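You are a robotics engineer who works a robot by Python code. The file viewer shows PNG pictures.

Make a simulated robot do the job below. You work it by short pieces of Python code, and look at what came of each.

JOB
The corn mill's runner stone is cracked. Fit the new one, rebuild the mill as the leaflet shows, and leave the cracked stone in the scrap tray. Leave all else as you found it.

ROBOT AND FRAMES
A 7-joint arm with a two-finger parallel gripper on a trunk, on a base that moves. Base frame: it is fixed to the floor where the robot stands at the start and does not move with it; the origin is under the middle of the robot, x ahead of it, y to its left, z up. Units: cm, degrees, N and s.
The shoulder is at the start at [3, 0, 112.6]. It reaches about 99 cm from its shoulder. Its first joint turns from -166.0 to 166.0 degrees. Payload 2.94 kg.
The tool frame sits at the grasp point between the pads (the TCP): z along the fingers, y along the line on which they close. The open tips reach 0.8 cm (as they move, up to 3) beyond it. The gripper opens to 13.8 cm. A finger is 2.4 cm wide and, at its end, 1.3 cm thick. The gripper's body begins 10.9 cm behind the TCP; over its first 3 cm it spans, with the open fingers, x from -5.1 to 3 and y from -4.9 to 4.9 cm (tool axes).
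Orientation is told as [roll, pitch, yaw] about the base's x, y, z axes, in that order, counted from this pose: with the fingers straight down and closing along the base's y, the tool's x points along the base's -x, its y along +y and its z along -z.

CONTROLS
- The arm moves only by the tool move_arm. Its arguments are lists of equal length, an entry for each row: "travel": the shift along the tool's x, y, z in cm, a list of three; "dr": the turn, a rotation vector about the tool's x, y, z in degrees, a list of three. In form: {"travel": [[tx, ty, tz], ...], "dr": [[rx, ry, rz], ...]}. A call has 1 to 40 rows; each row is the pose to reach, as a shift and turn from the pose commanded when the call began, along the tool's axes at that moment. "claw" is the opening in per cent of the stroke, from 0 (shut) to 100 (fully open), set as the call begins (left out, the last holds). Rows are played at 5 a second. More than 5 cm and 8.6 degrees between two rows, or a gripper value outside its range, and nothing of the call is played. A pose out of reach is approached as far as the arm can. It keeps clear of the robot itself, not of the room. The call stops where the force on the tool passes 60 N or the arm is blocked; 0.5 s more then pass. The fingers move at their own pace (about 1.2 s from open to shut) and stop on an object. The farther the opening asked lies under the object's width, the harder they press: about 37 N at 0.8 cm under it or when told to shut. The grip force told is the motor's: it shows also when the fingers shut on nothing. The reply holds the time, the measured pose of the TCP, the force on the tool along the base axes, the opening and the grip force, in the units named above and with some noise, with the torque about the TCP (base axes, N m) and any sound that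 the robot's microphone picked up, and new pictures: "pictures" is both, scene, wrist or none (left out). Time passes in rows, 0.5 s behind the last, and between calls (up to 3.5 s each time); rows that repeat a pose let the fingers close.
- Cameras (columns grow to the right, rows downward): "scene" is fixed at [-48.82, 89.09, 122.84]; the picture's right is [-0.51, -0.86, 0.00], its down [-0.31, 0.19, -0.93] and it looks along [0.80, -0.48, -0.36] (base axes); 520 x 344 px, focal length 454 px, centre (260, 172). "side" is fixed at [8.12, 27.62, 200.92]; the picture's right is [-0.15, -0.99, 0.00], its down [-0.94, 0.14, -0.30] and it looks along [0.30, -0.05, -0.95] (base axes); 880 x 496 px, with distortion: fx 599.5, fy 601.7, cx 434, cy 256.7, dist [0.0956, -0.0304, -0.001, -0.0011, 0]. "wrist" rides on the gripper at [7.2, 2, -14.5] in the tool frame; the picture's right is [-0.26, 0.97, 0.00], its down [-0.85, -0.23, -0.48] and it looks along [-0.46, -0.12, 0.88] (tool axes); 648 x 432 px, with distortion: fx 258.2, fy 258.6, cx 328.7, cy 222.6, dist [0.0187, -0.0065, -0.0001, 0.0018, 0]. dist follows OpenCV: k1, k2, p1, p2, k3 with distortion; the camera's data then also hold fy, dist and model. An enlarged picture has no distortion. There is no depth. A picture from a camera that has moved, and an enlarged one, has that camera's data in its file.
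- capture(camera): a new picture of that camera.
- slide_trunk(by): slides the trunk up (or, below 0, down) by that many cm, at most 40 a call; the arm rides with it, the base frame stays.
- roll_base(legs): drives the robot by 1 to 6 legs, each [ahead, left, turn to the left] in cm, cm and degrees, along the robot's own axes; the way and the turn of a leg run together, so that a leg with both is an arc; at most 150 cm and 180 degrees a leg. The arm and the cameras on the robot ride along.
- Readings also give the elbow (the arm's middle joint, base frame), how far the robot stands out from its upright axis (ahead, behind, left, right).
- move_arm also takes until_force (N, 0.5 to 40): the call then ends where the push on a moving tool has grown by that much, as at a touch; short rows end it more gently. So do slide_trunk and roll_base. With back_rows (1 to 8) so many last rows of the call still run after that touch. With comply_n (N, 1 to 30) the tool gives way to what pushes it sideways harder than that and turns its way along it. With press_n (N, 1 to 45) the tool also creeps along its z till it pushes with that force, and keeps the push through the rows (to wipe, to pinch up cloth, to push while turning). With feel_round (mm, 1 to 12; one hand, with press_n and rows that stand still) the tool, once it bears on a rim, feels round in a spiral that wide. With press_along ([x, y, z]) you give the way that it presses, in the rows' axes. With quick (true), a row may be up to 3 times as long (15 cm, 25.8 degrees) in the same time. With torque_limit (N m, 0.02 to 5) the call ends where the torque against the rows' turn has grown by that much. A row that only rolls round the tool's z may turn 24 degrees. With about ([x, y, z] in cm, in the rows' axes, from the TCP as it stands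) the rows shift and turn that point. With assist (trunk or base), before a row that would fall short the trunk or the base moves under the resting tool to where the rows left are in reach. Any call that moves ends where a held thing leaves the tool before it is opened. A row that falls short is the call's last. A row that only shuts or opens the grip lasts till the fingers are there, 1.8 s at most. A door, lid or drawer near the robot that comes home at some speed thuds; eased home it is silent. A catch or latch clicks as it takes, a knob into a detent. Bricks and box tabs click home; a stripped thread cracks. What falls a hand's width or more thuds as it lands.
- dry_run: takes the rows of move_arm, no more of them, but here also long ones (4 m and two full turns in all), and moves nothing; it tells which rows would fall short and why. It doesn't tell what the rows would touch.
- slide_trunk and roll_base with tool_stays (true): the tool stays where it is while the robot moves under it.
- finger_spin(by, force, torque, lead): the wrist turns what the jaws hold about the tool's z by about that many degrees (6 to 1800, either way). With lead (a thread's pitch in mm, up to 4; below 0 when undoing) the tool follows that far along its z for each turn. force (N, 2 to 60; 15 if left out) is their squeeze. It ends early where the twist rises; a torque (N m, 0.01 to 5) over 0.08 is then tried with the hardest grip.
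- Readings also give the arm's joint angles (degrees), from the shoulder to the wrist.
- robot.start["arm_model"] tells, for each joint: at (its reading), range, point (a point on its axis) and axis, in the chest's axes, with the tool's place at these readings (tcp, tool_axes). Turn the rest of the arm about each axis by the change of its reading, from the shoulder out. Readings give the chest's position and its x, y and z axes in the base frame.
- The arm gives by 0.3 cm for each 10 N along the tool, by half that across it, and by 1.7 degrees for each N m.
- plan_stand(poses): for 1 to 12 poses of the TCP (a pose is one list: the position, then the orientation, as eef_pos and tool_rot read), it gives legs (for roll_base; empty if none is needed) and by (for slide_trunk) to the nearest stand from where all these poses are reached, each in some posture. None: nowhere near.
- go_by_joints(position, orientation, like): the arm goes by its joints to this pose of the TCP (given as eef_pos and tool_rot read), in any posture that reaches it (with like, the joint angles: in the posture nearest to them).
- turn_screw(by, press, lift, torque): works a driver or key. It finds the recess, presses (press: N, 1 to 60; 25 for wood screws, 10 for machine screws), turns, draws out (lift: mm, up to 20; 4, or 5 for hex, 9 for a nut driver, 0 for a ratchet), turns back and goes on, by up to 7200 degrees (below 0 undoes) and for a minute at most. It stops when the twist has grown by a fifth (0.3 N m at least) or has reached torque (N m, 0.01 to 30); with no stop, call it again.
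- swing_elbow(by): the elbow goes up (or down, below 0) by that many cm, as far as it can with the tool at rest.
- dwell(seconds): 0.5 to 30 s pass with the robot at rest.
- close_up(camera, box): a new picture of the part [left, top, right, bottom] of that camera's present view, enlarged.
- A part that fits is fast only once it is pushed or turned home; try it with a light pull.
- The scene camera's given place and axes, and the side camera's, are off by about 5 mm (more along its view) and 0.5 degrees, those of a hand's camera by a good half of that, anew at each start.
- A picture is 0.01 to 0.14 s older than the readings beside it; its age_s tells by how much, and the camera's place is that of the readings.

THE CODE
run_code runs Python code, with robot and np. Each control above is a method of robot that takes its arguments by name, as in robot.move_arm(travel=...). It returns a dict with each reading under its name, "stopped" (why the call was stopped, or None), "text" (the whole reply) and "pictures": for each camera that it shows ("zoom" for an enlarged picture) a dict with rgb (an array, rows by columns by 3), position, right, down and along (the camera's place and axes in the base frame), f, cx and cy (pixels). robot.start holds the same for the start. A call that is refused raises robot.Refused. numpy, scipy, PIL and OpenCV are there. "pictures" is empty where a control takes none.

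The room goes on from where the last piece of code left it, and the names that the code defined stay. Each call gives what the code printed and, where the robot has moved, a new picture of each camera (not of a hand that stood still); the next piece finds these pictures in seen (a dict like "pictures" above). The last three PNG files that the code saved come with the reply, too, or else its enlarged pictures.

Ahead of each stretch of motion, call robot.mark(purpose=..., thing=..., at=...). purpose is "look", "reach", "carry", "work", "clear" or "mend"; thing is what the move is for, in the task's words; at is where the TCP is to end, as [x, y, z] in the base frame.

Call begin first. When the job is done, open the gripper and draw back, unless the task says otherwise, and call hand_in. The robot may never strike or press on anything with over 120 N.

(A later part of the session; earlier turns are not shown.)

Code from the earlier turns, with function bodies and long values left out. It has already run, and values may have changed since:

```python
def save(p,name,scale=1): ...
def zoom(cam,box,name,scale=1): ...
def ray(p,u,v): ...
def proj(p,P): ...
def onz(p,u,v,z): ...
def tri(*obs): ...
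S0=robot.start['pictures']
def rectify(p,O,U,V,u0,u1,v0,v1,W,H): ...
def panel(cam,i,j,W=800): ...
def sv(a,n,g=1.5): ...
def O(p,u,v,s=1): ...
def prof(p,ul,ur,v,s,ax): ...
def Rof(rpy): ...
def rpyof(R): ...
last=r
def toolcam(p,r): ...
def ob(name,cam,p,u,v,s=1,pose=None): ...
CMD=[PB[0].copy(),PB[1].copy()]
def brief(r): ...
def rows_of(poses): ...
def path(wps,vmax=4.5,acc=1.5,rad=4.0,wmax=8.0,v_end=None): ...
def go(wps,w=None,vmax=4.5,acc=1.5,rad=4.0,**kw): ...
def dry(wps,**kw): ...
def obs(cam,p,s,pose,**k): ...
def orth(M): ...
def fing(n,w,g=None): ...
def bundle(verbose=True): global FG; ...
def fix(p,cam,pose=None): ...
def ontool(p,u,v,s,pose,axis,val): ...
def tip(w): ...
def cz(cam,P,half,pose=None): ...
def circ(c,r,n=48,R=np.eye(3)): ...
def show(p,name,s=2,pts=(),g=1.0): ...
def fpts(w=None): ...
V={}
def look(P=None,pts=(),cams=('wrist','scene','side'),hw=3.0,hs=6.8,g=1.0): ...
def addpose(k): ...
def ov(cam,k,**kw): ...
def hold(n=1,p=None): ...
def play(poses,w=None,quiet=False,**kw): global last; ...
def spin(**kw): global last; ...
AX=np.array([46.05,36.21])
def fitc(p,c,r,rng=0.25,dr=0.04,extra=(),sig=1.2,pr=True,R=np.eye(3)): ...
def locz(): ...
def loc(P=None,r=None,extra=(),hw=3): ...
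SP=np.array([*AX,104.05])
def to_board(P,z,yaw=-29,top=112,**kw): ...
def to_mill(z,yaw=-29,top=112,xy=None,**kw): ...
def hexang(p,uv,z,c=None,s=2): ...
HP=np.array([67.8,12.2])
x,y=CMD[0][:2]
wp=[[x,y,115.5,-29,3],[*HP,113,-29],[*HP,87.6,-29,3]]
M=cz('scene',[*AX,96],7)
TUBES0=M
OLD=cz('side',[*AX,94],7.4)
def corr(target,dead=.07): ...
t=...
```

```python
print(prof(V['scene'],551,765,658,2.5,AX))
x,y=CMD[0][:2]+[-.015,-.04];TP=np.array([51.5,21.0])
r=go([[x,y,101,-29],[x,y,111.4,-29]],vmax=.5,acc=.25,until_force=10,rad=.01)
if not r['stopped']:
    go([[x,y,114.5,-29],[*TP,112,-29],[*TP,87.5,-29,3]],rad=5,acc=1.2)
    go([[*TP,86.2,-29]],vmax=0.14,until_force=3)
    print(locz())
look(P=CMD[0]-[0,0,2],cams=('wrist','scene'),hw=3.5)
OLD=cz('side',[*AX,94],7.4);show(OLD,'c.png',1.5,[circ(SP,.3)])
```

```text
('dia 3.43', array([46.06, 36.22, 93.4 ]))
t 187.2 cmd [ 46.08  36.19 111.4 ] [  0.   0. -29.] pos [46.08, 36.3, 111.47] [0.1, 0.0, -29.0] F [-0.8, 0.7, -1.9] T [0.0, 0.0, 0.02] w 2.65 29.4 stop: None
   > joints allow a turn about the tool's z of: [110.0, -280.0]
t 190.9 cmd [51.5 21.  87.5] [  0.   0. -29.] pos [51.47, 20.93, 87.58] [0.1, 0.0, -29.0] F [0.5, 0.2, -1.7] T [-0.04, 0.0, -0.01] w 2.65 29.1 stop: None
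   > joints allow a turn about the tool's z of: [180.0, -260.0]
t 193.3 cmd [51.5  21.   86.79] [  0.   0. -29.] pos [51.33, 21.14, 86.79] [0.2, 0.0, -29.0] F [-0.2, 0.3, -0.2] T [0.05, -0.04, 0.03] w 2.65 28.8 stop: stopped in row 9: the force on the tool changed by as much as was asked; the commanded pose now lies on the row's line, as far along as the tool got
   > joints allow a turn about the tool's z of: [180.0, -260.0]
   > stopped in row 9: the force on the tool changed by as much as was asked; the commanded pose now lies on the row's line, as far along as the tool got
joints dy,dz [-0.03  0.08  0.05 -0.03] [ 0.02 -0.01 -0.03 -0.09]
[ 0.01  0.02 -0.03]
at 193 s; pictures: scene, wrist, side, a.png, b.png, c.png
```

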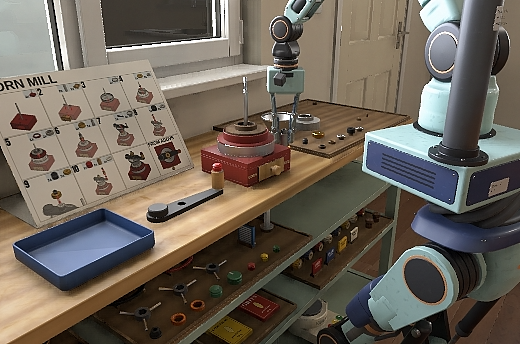

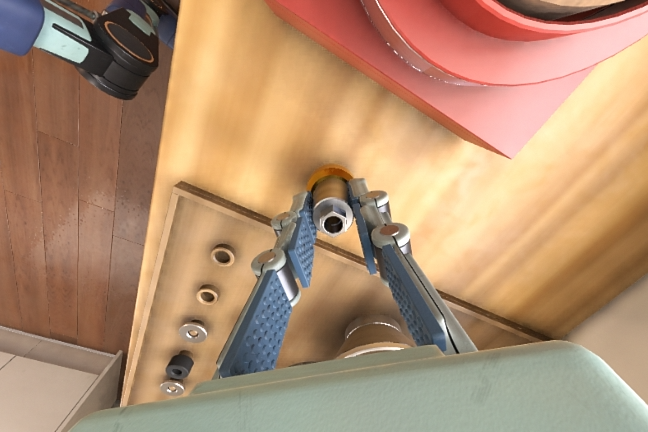

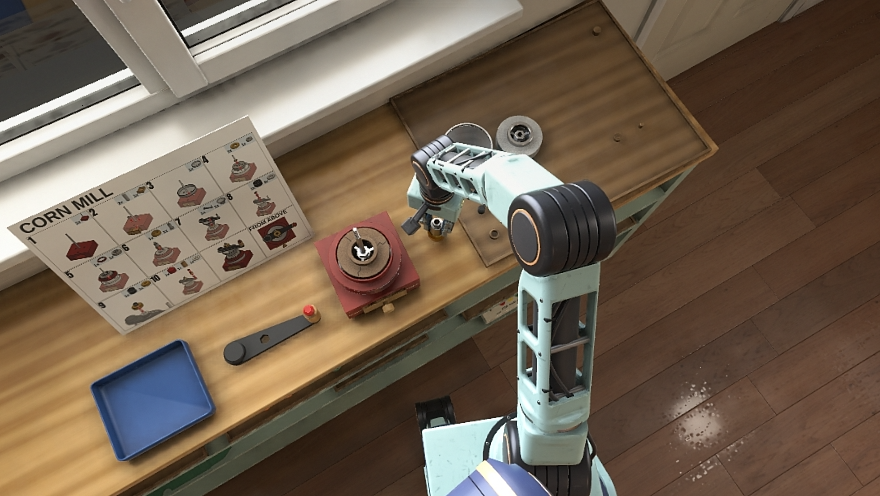

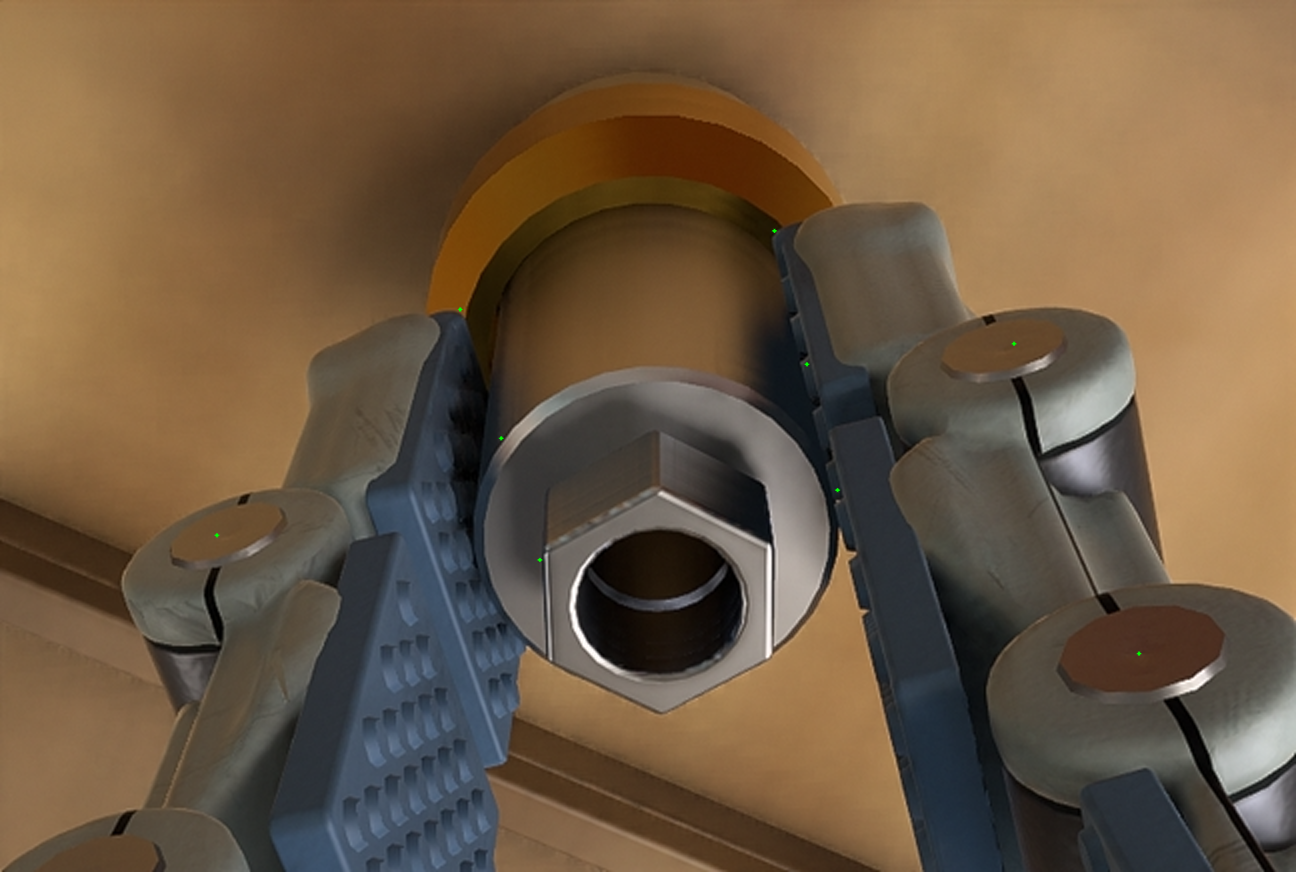

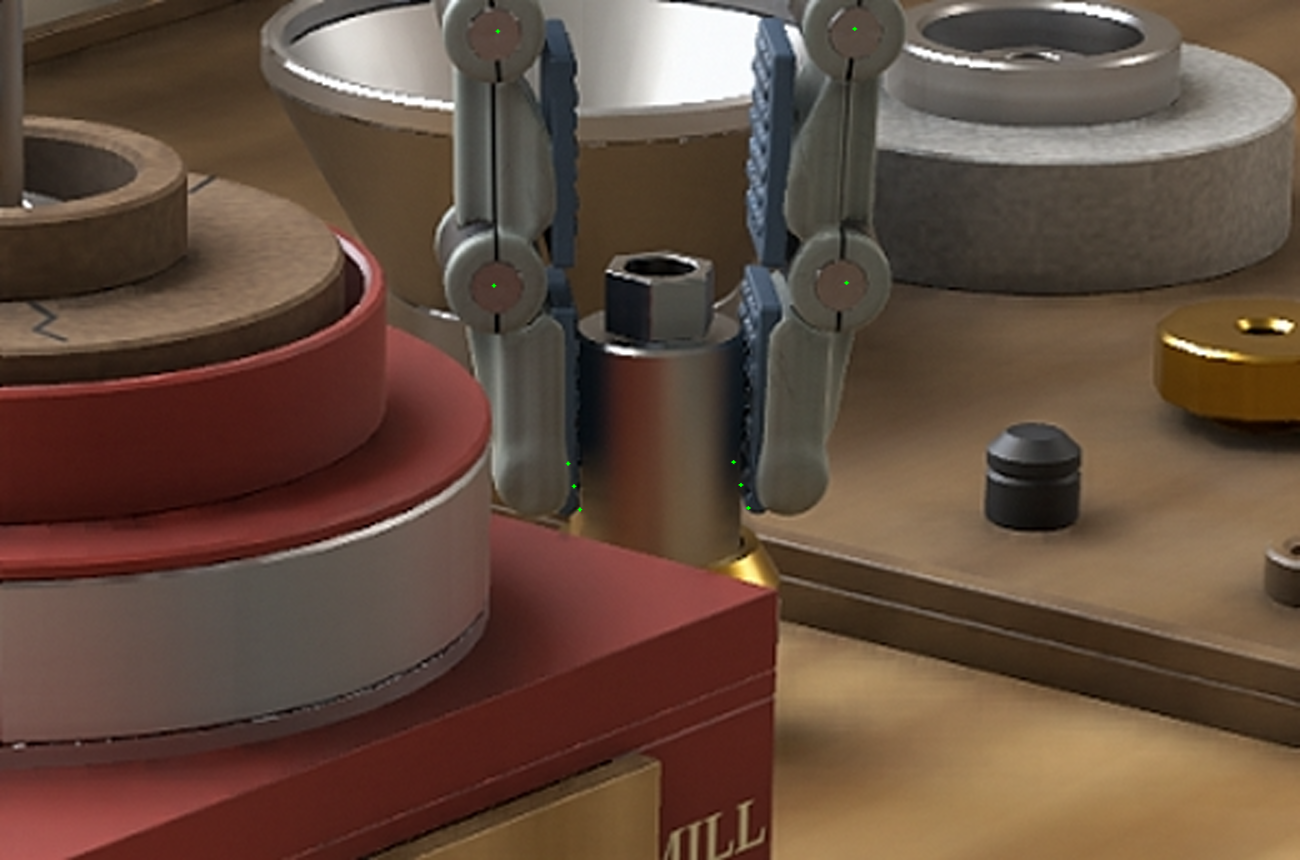

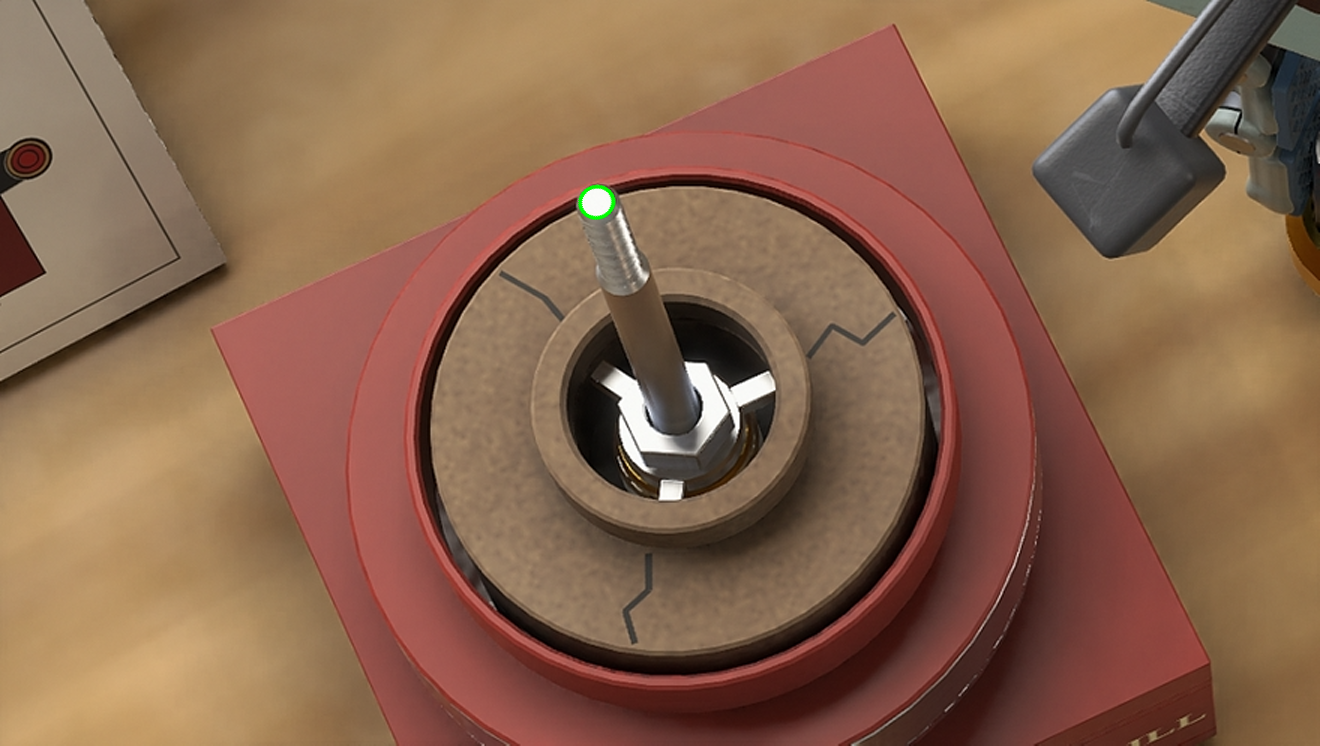

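```python
robot.mark(purpose='clear',thing='drive sleeve with brass ring',at=[*map(float,CMD[0])])
play(hold(1),w=4.0)
TUB=dict(r=1.35,extra=[(.1,1.25)])
q=cz('wrist',[*TP,86.6],3);TBP=fitc(q,[*TP,86.6],**TUB);show(q,'c.png',1.2)
robot.mark(purpose='reach',thing='cracked runner stone',at=[*map(float,AX),94.4])
go([[*TP,111,-29],[*AX,112,-29],[*AX,94.6,-29,2.4]],w=7.0,rad=5)
COL=dict(r=2.8,extra=[(.1,2.7),(.1,2.2)])
loc([*AX,92.5],**COL,hw=4)
look(P=[*AX,93],cams=('wrist',),hw=4,pts=[circ([*AX,92.5],2.8)])
S=cz('scene',[*AX,99],9);show(S,'b.png',2.5,[fpts()])
```

```text
t 193.8 cmd [51.5  21.   86.79] [  0.   0. -29.] pos [51.32, 21.13, 86.79] [0.2, 0.0, -29.0] F [0.9, -0.1, 0.3] T [-0.03, 0.02, -0.02] w 3.97 0.1 stop: None
   > mean force: [-0.31, -0.32, 0.11]
   > joints allow a turn about the tool's z of: [180.0, -260.0]
fit [51.45 21.03 86.6 ] d [-0.05  0.03] r 1.356 score 8.11
t 198.0 cmd [46.05 36.21 94.6 ] [  0.   0. -29.] pos [45.87, 36.25, 94.63] [0.2, 0.0, -29.0] F [0.1, 0.3, 0.5] T [-0.03, -0.01, 0.0] w 6.96 0.0 stop: None
   > joints allow a turn about the tool's z of: [160.0, -280.0]
joints dy,dz [ 0.02  0.06  0.13 -0.07] [-0.03  0.02 -0.03 -0.04]
fit [46.16 36.1  92.5 ] d [ 0.11 -0.11] r 2.819 score 6.97
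hand at [45.96 36.35 94.58] shift [-0.09  0.14 -0.02]
at 198 s; pictures: scene, wrist, side, c.png, a.png, b.png
```

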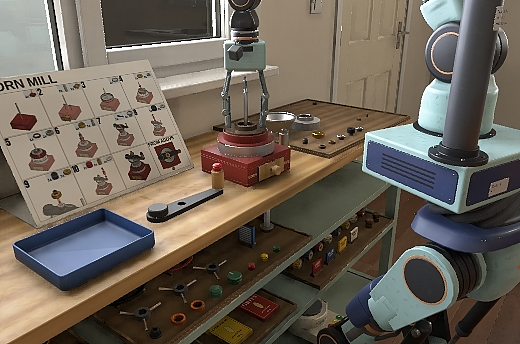

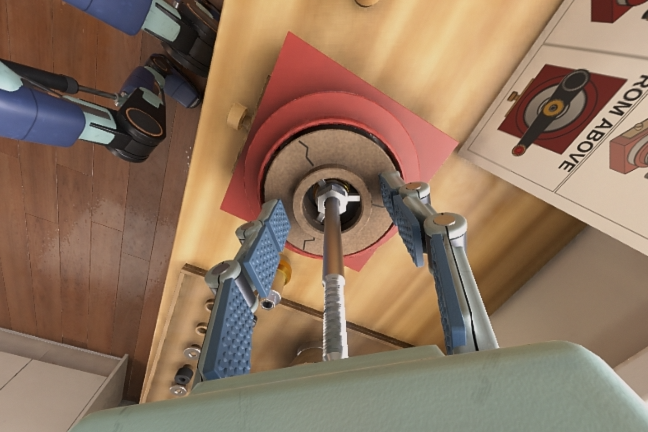

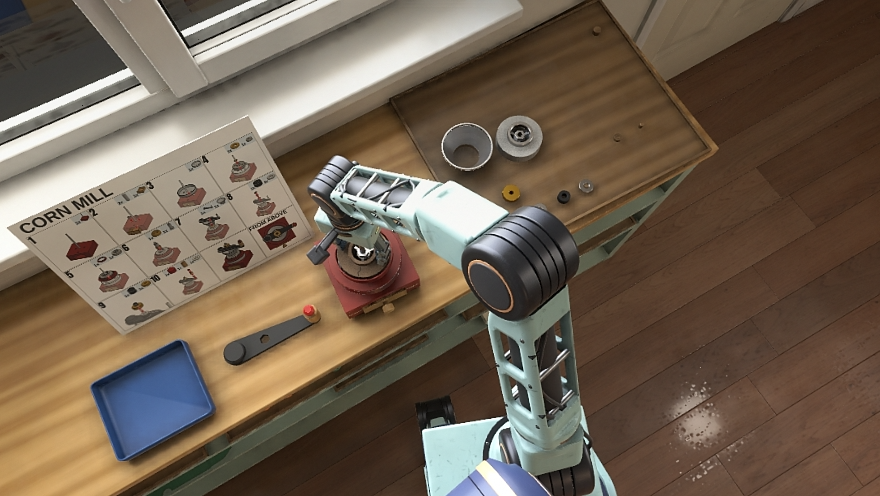

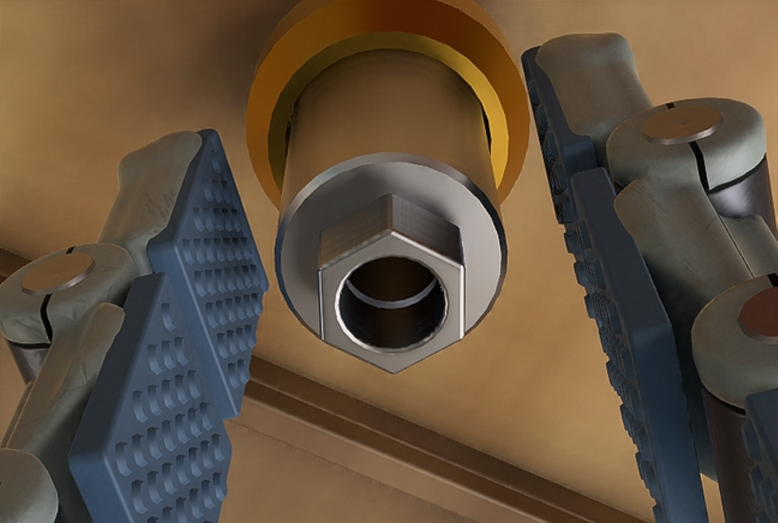

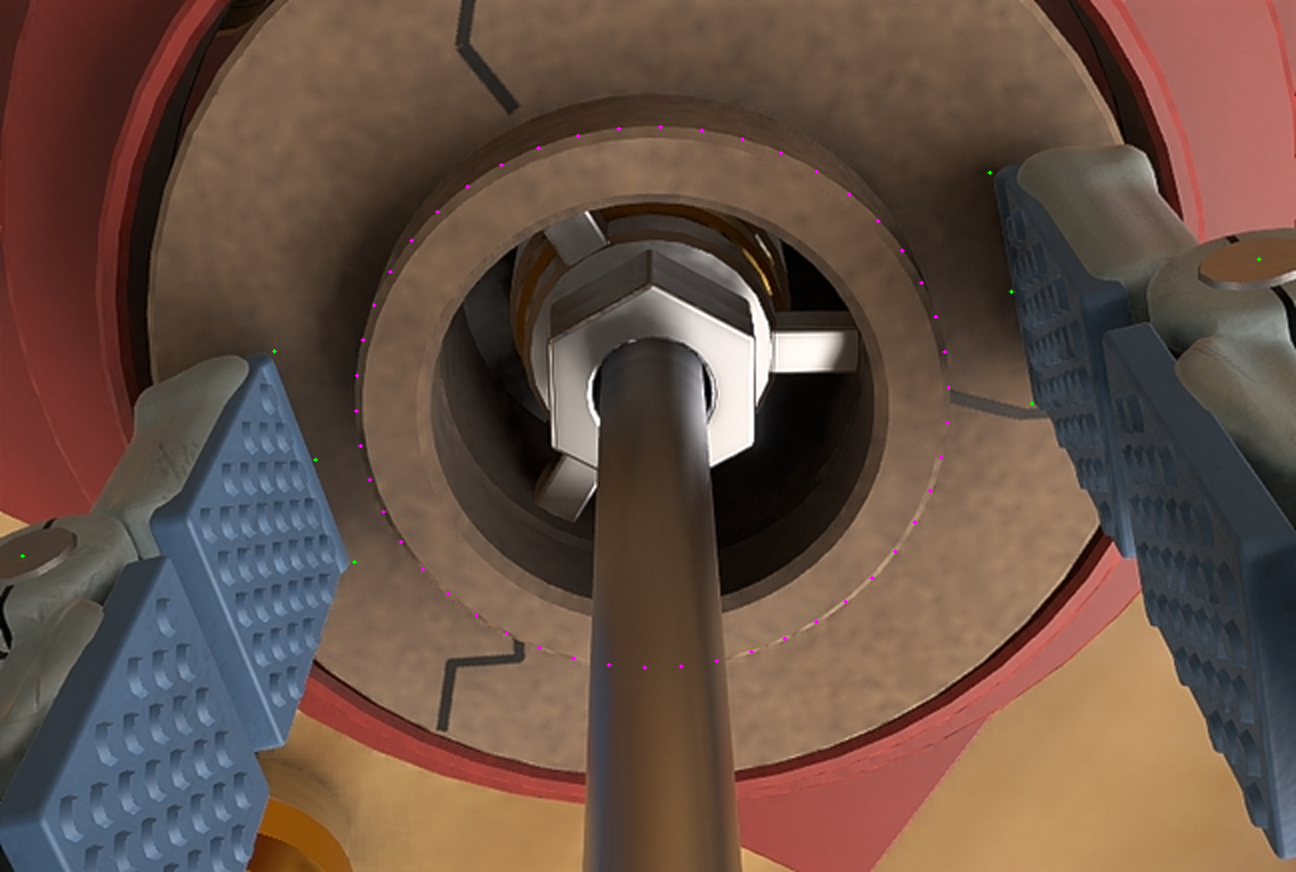

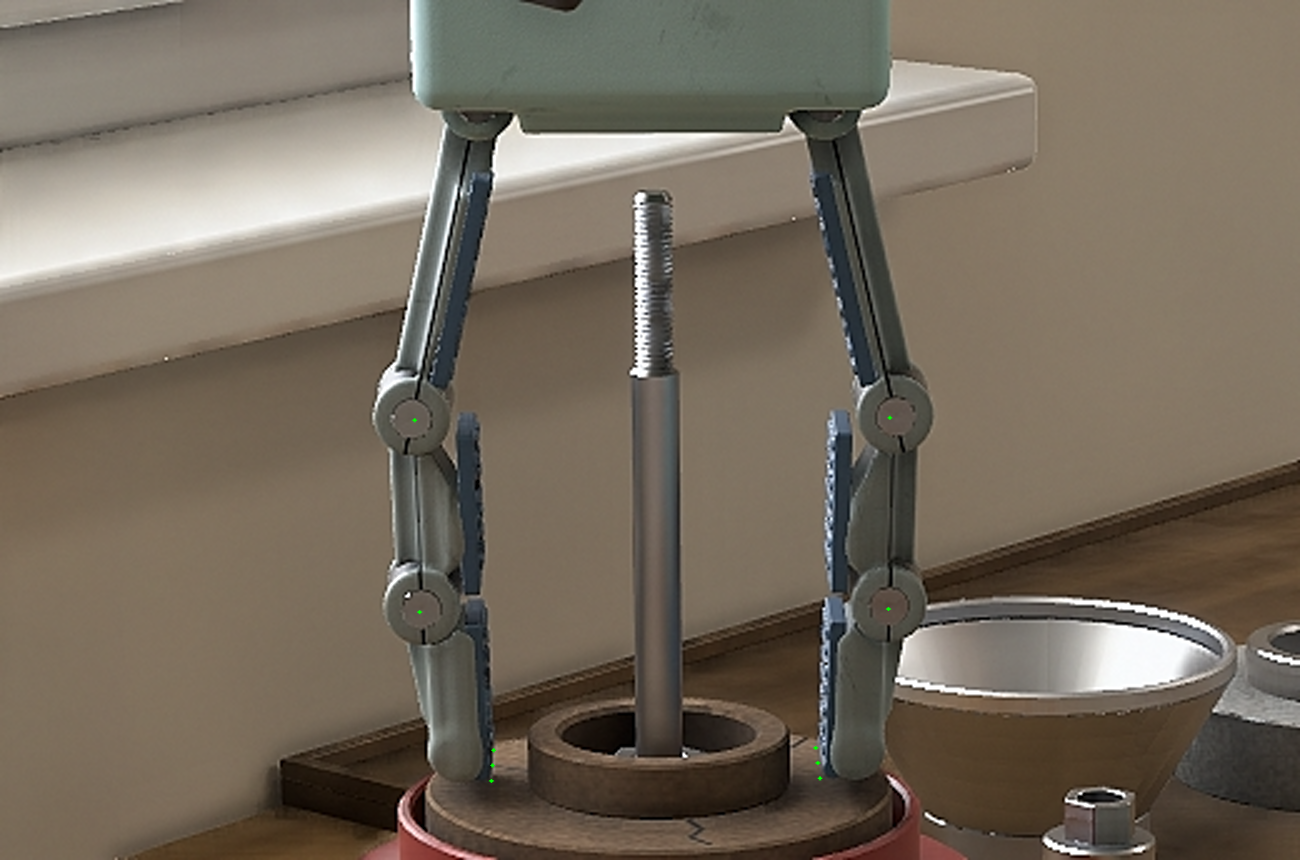

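```python
OLDW=V['wrist'];OLDS=cz('scene',[*AX,93],6.8)
hexang(OLDW,[(652,285),(753,337),(754,443),(551,448),(550,341)],92.1,AX)
t=corr(AX)
play(hold(1,[*t,94.45]),w=6.2)
loc([*AX,92.5],**COL,hw=4)
if np.linalg.norm(CMD[0][:2]-AX)<.13:
    t=corr(AX)
    play(hold(3,[*t,CMD[0][2]]),w=4.6);ZS=CMD[0][2]
    robot.mark(purpose='carry',thing='cracked runner stone',at=[26.5,78.5,86])
    r=go([[*t,98.2,-29]],vmax=.4,acc=.2,until_force=13)
    print(locz())
look(P=[*AX,95],cams=('wrist','scene'),hw=4)
```

```text
hex centre [46.05 36.21] r [1.17 1.16 1.11 1.11 1.14] corner azimuth mod 60: 17.2
t 198.6 cmd [46.01 36.27 94.45] [  0.   0. -29.] pos [46.09, 36.27, 94.47] [0.2, 0.0, -29.0] F [-0.2, 0.1, 0.1] T [-0.01, 0.01, -0.01] w 6.15 0.0 stop: None
   > joints allow a turn about the tool's z of: [160.0, -280.0]
joints dy,dz [-0.    0.03  0.09 -0.09] [-0.    0.03 -0.03 -0.05]
fit [46.02 36.2  92.5 ] d [-0.03 -0.01] r 2.814 score 7.03
hand at [46.05 36.28 94.44] shift [ 0.04  0.02 -0.01]
t 199.8 cmd [46.05 36.26 94.44] [  0.   0. -29.] pos [46.07, 36.22, 94.48] [0.1, 0.0, -29.0] F [-0.2, 0.1, 1.8] T [-0.05, 0.07, 0.03] w 5.45 29.6 stop: None
   > mean force: [0.1, -0.5, 2.41]
   > joints allow a turn about the tool's z of: [160.0, -280.0]
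t 202.6 cmd [46.05 36.26 98.2 ] [  0.   0. -29.] pos [46.01, 36.19, 98.25] [0.1, 0.0, -29.0] F [-0.1, 0.5, -5.3] T [0.01, -0.03, 0.02] w 5.41 30.1 stop: None
   > joints allow a turn about the tool's z of: [110.0, -280.0]
joints dy,dz [-0.07  0.01  0.02 -0.1 ] [-0.    0.02 -0.04 -0.05]
[-0.02 -0.03 -0.02]
at 203 s; pictures: scene, wrist, side, a.png, b.png
```

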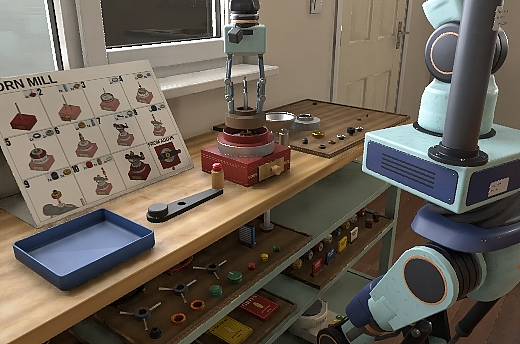

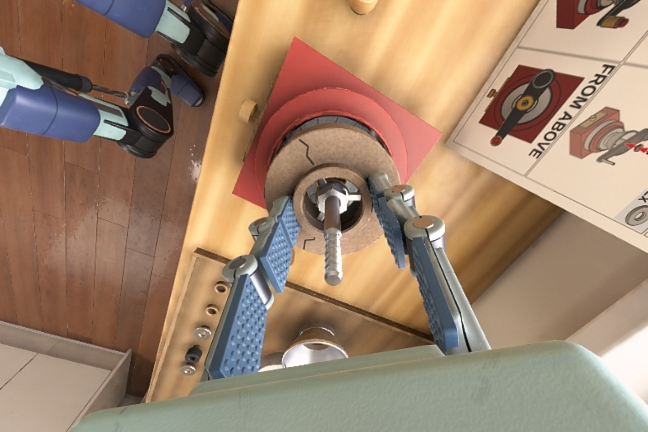

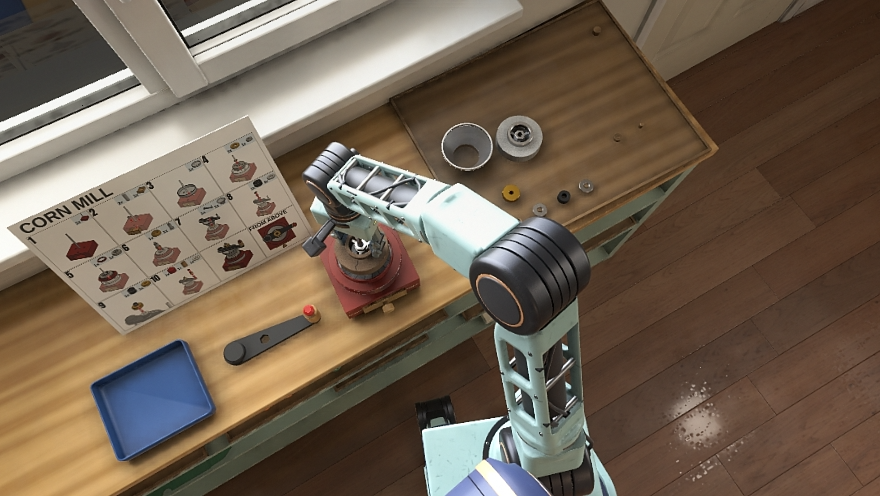

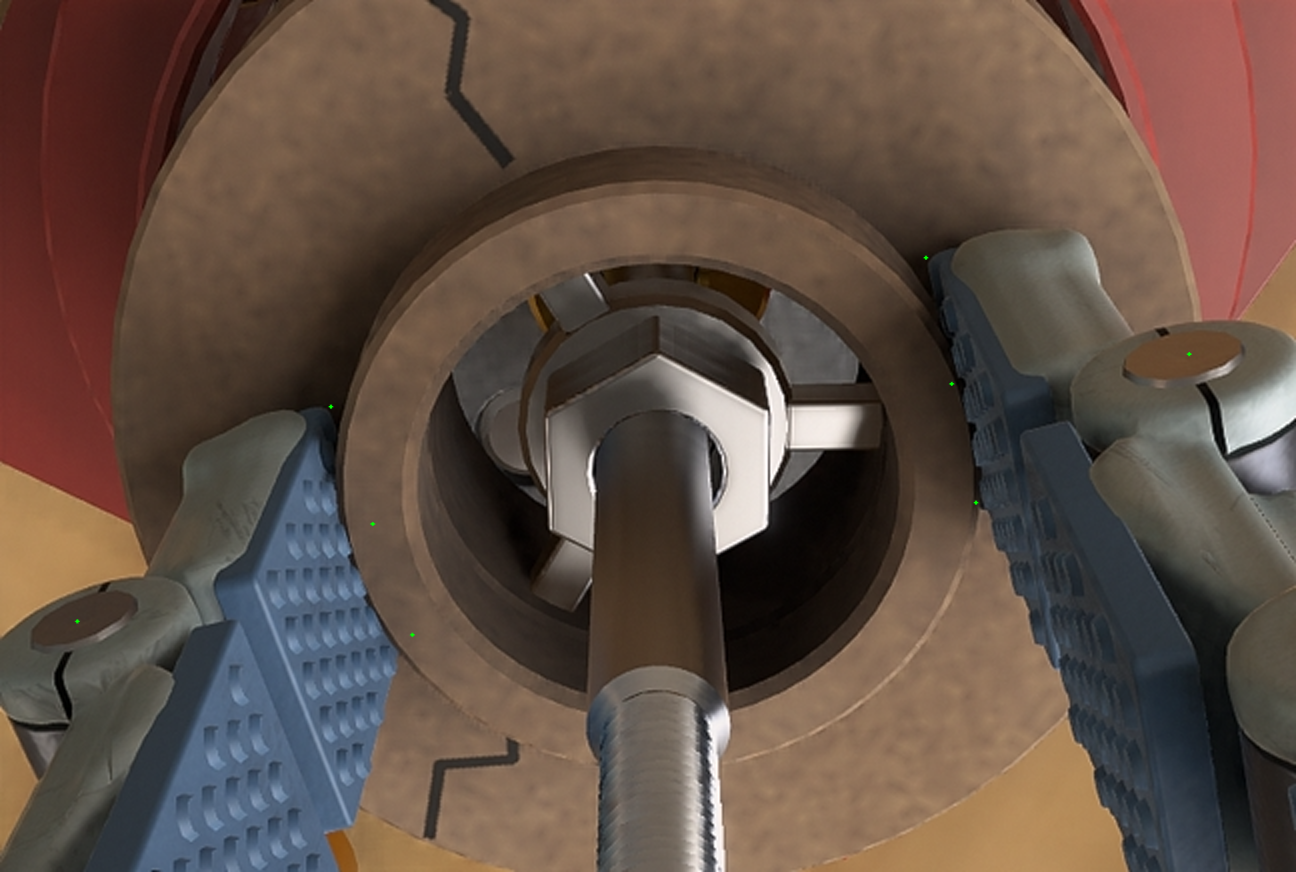

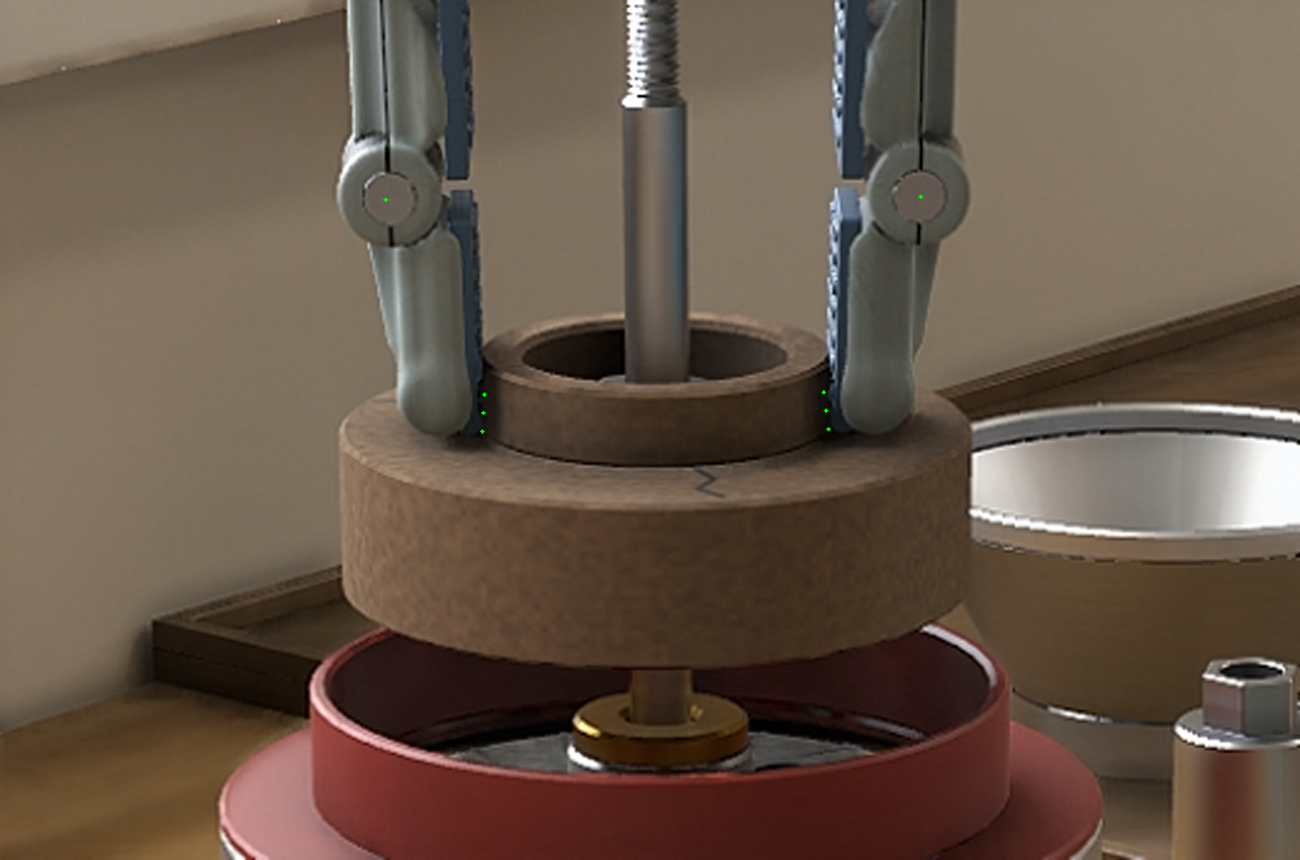

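```python
x,y=CMD[0][:2]
r=go([[x,y,110.3,-29]],vmax=.5,acc=.25,until_force=9)
T=cz('side',[26.5,79.5,82],14);show(T,'a.png',1.5)
T2=cz('scene',[26.5,79.5,82],9);show(T2,'b.png',2.5)
F=fix(S0['side'],'side');Q=np.array([onz(F,*a,83.0) for a in[(183,339),(216,411),(121,461),(90,384)]]);print(Q,Q.mean(0))
TRAY=Q.mean(0)[:2]+[.15,-.7]
wp=[[x,y,114,-29],[33,62,109,-29],[*TRAY,97,-29],[*TRAY,87.0,-29,2.4]]
dry(wp,rad=5,acc=1.0,vmax=4)
```

```text
t 208.4 cmd [ 46.05  36.26 110.3 ] [  0.   0. -29.] pos [46.02, 36.19, 110.26] [0.1, 0.1, -29.0] F [-0.2, -0.4, -5.7] T [0.01, 0.04, 0.0] w 5.41 30.1 stop: None
   > joints allow a turn about the tool's z of: [110.0, -280.0]
[[36.44 73.28 83.  ]
 [21.84 67.53 83.  ]
 [15.9  84.41 83.  ]
 [30.64 90.21 83.  ]] [26.2  78.86 83.  ]
22 every row is in reach
at 208 s; pictures: scene, wrist, side, a.png, b.png
```

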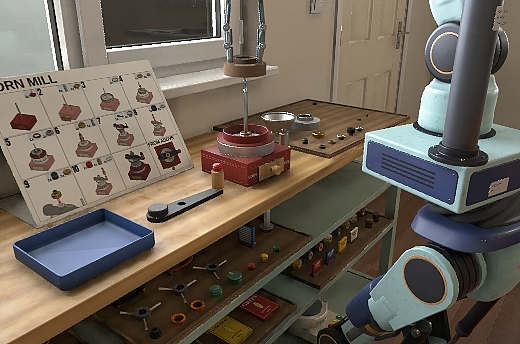

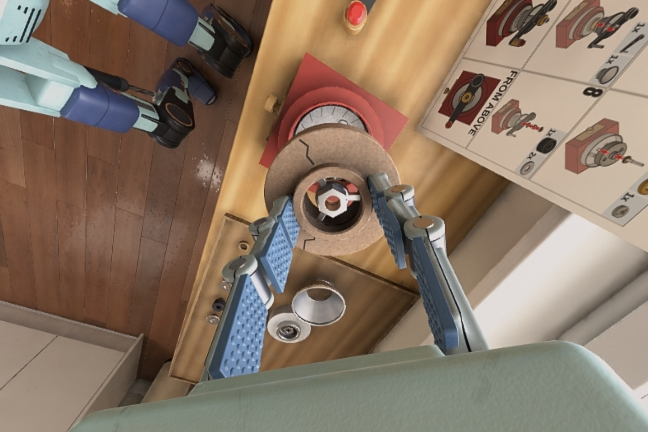

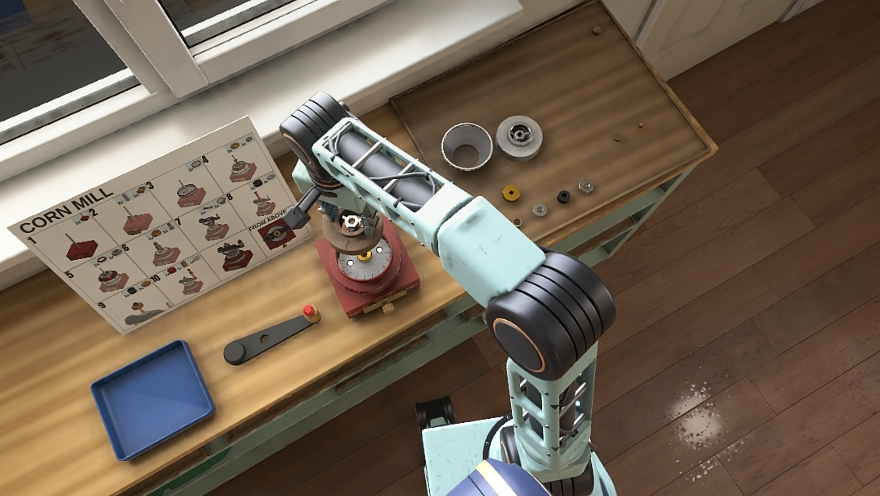

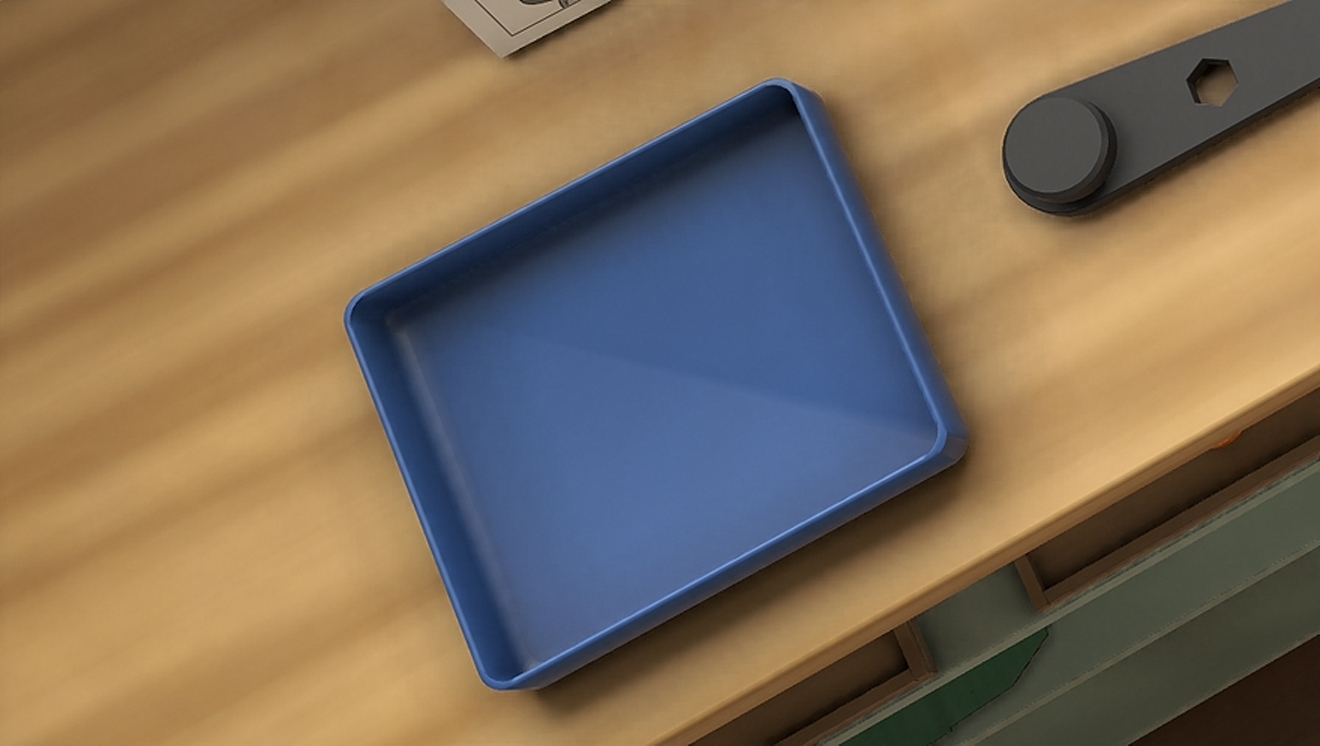

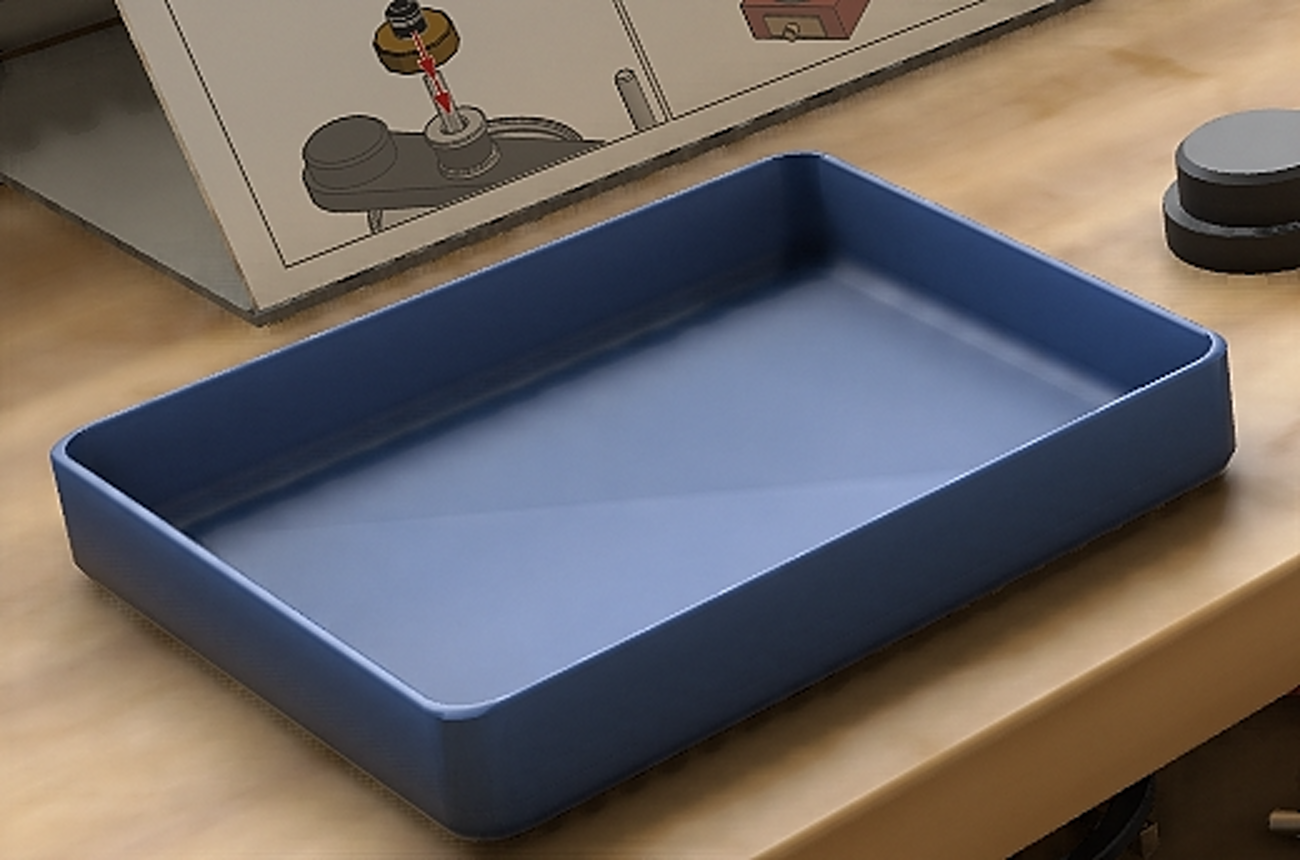

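```python
OLDH=(cz('wrist',CMD[0]-[0,0,2],4),cz('scene',CMD[0]-[0,0,3],6.8),CMD[0].copy())
robot.mark(purpose='carry',thing='cracked runner stone',at=[*map(float,TRAY),86])
go(wp,rad=5,acc=1.0,vmax=4)
go([[*TRAY,85.2,-29]],vmax=0.16,until_force=6)
look(P=CMD[0]-[0,0,2],cams=('scene',),hs=9)
BED=cz('scene',[*AX,96],9);show(BED,'b.png',2.5,[circ(SP,.3)])
print(last['joint angles'],last['chest position'])
```

```text
t 213.2 cmd [26.35 78.16 87.  ] [  0.   0. -29.] pos [26.39, 78.11, 87.04] [0.1, 0.0, -29.0] F [-1.1, 0.2, -5.3] T [-0.01, 0.03, -0.03] w 5.41 30.1 stop: None
   > joints allow a turn about the tool's z of: [70.0, -290.0]
t 215.6 cmd [26.35 78.16 86.03] [  0.   0. -29.] pos [26.44, 78.15, 86.03] [0.1, 0.0, -29.0] F [-1.0, -0.2, -5.1] T [0.0, 0.0, -0.01] w 5.41 30.1 stop: stopped in row 10: the force on the tool changed by as much as was asked; the commanded pose now lies on the row's line, as far along as the tool got
   > joints allow a turn about the tool's z of: [70.0, -290.0]
   > stopped in row 10: the force on the tool changed by as much as was asked; the commanded pose now lies on the row's line, as far along as the tool got
[-60.6, 70.2, 31.1, 44.6, -31.0, 70.9, 112.2] [2.08, 13.23, 112.53]
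at 216 s; pictures: scene, wrist, side, a.png, b.png
```

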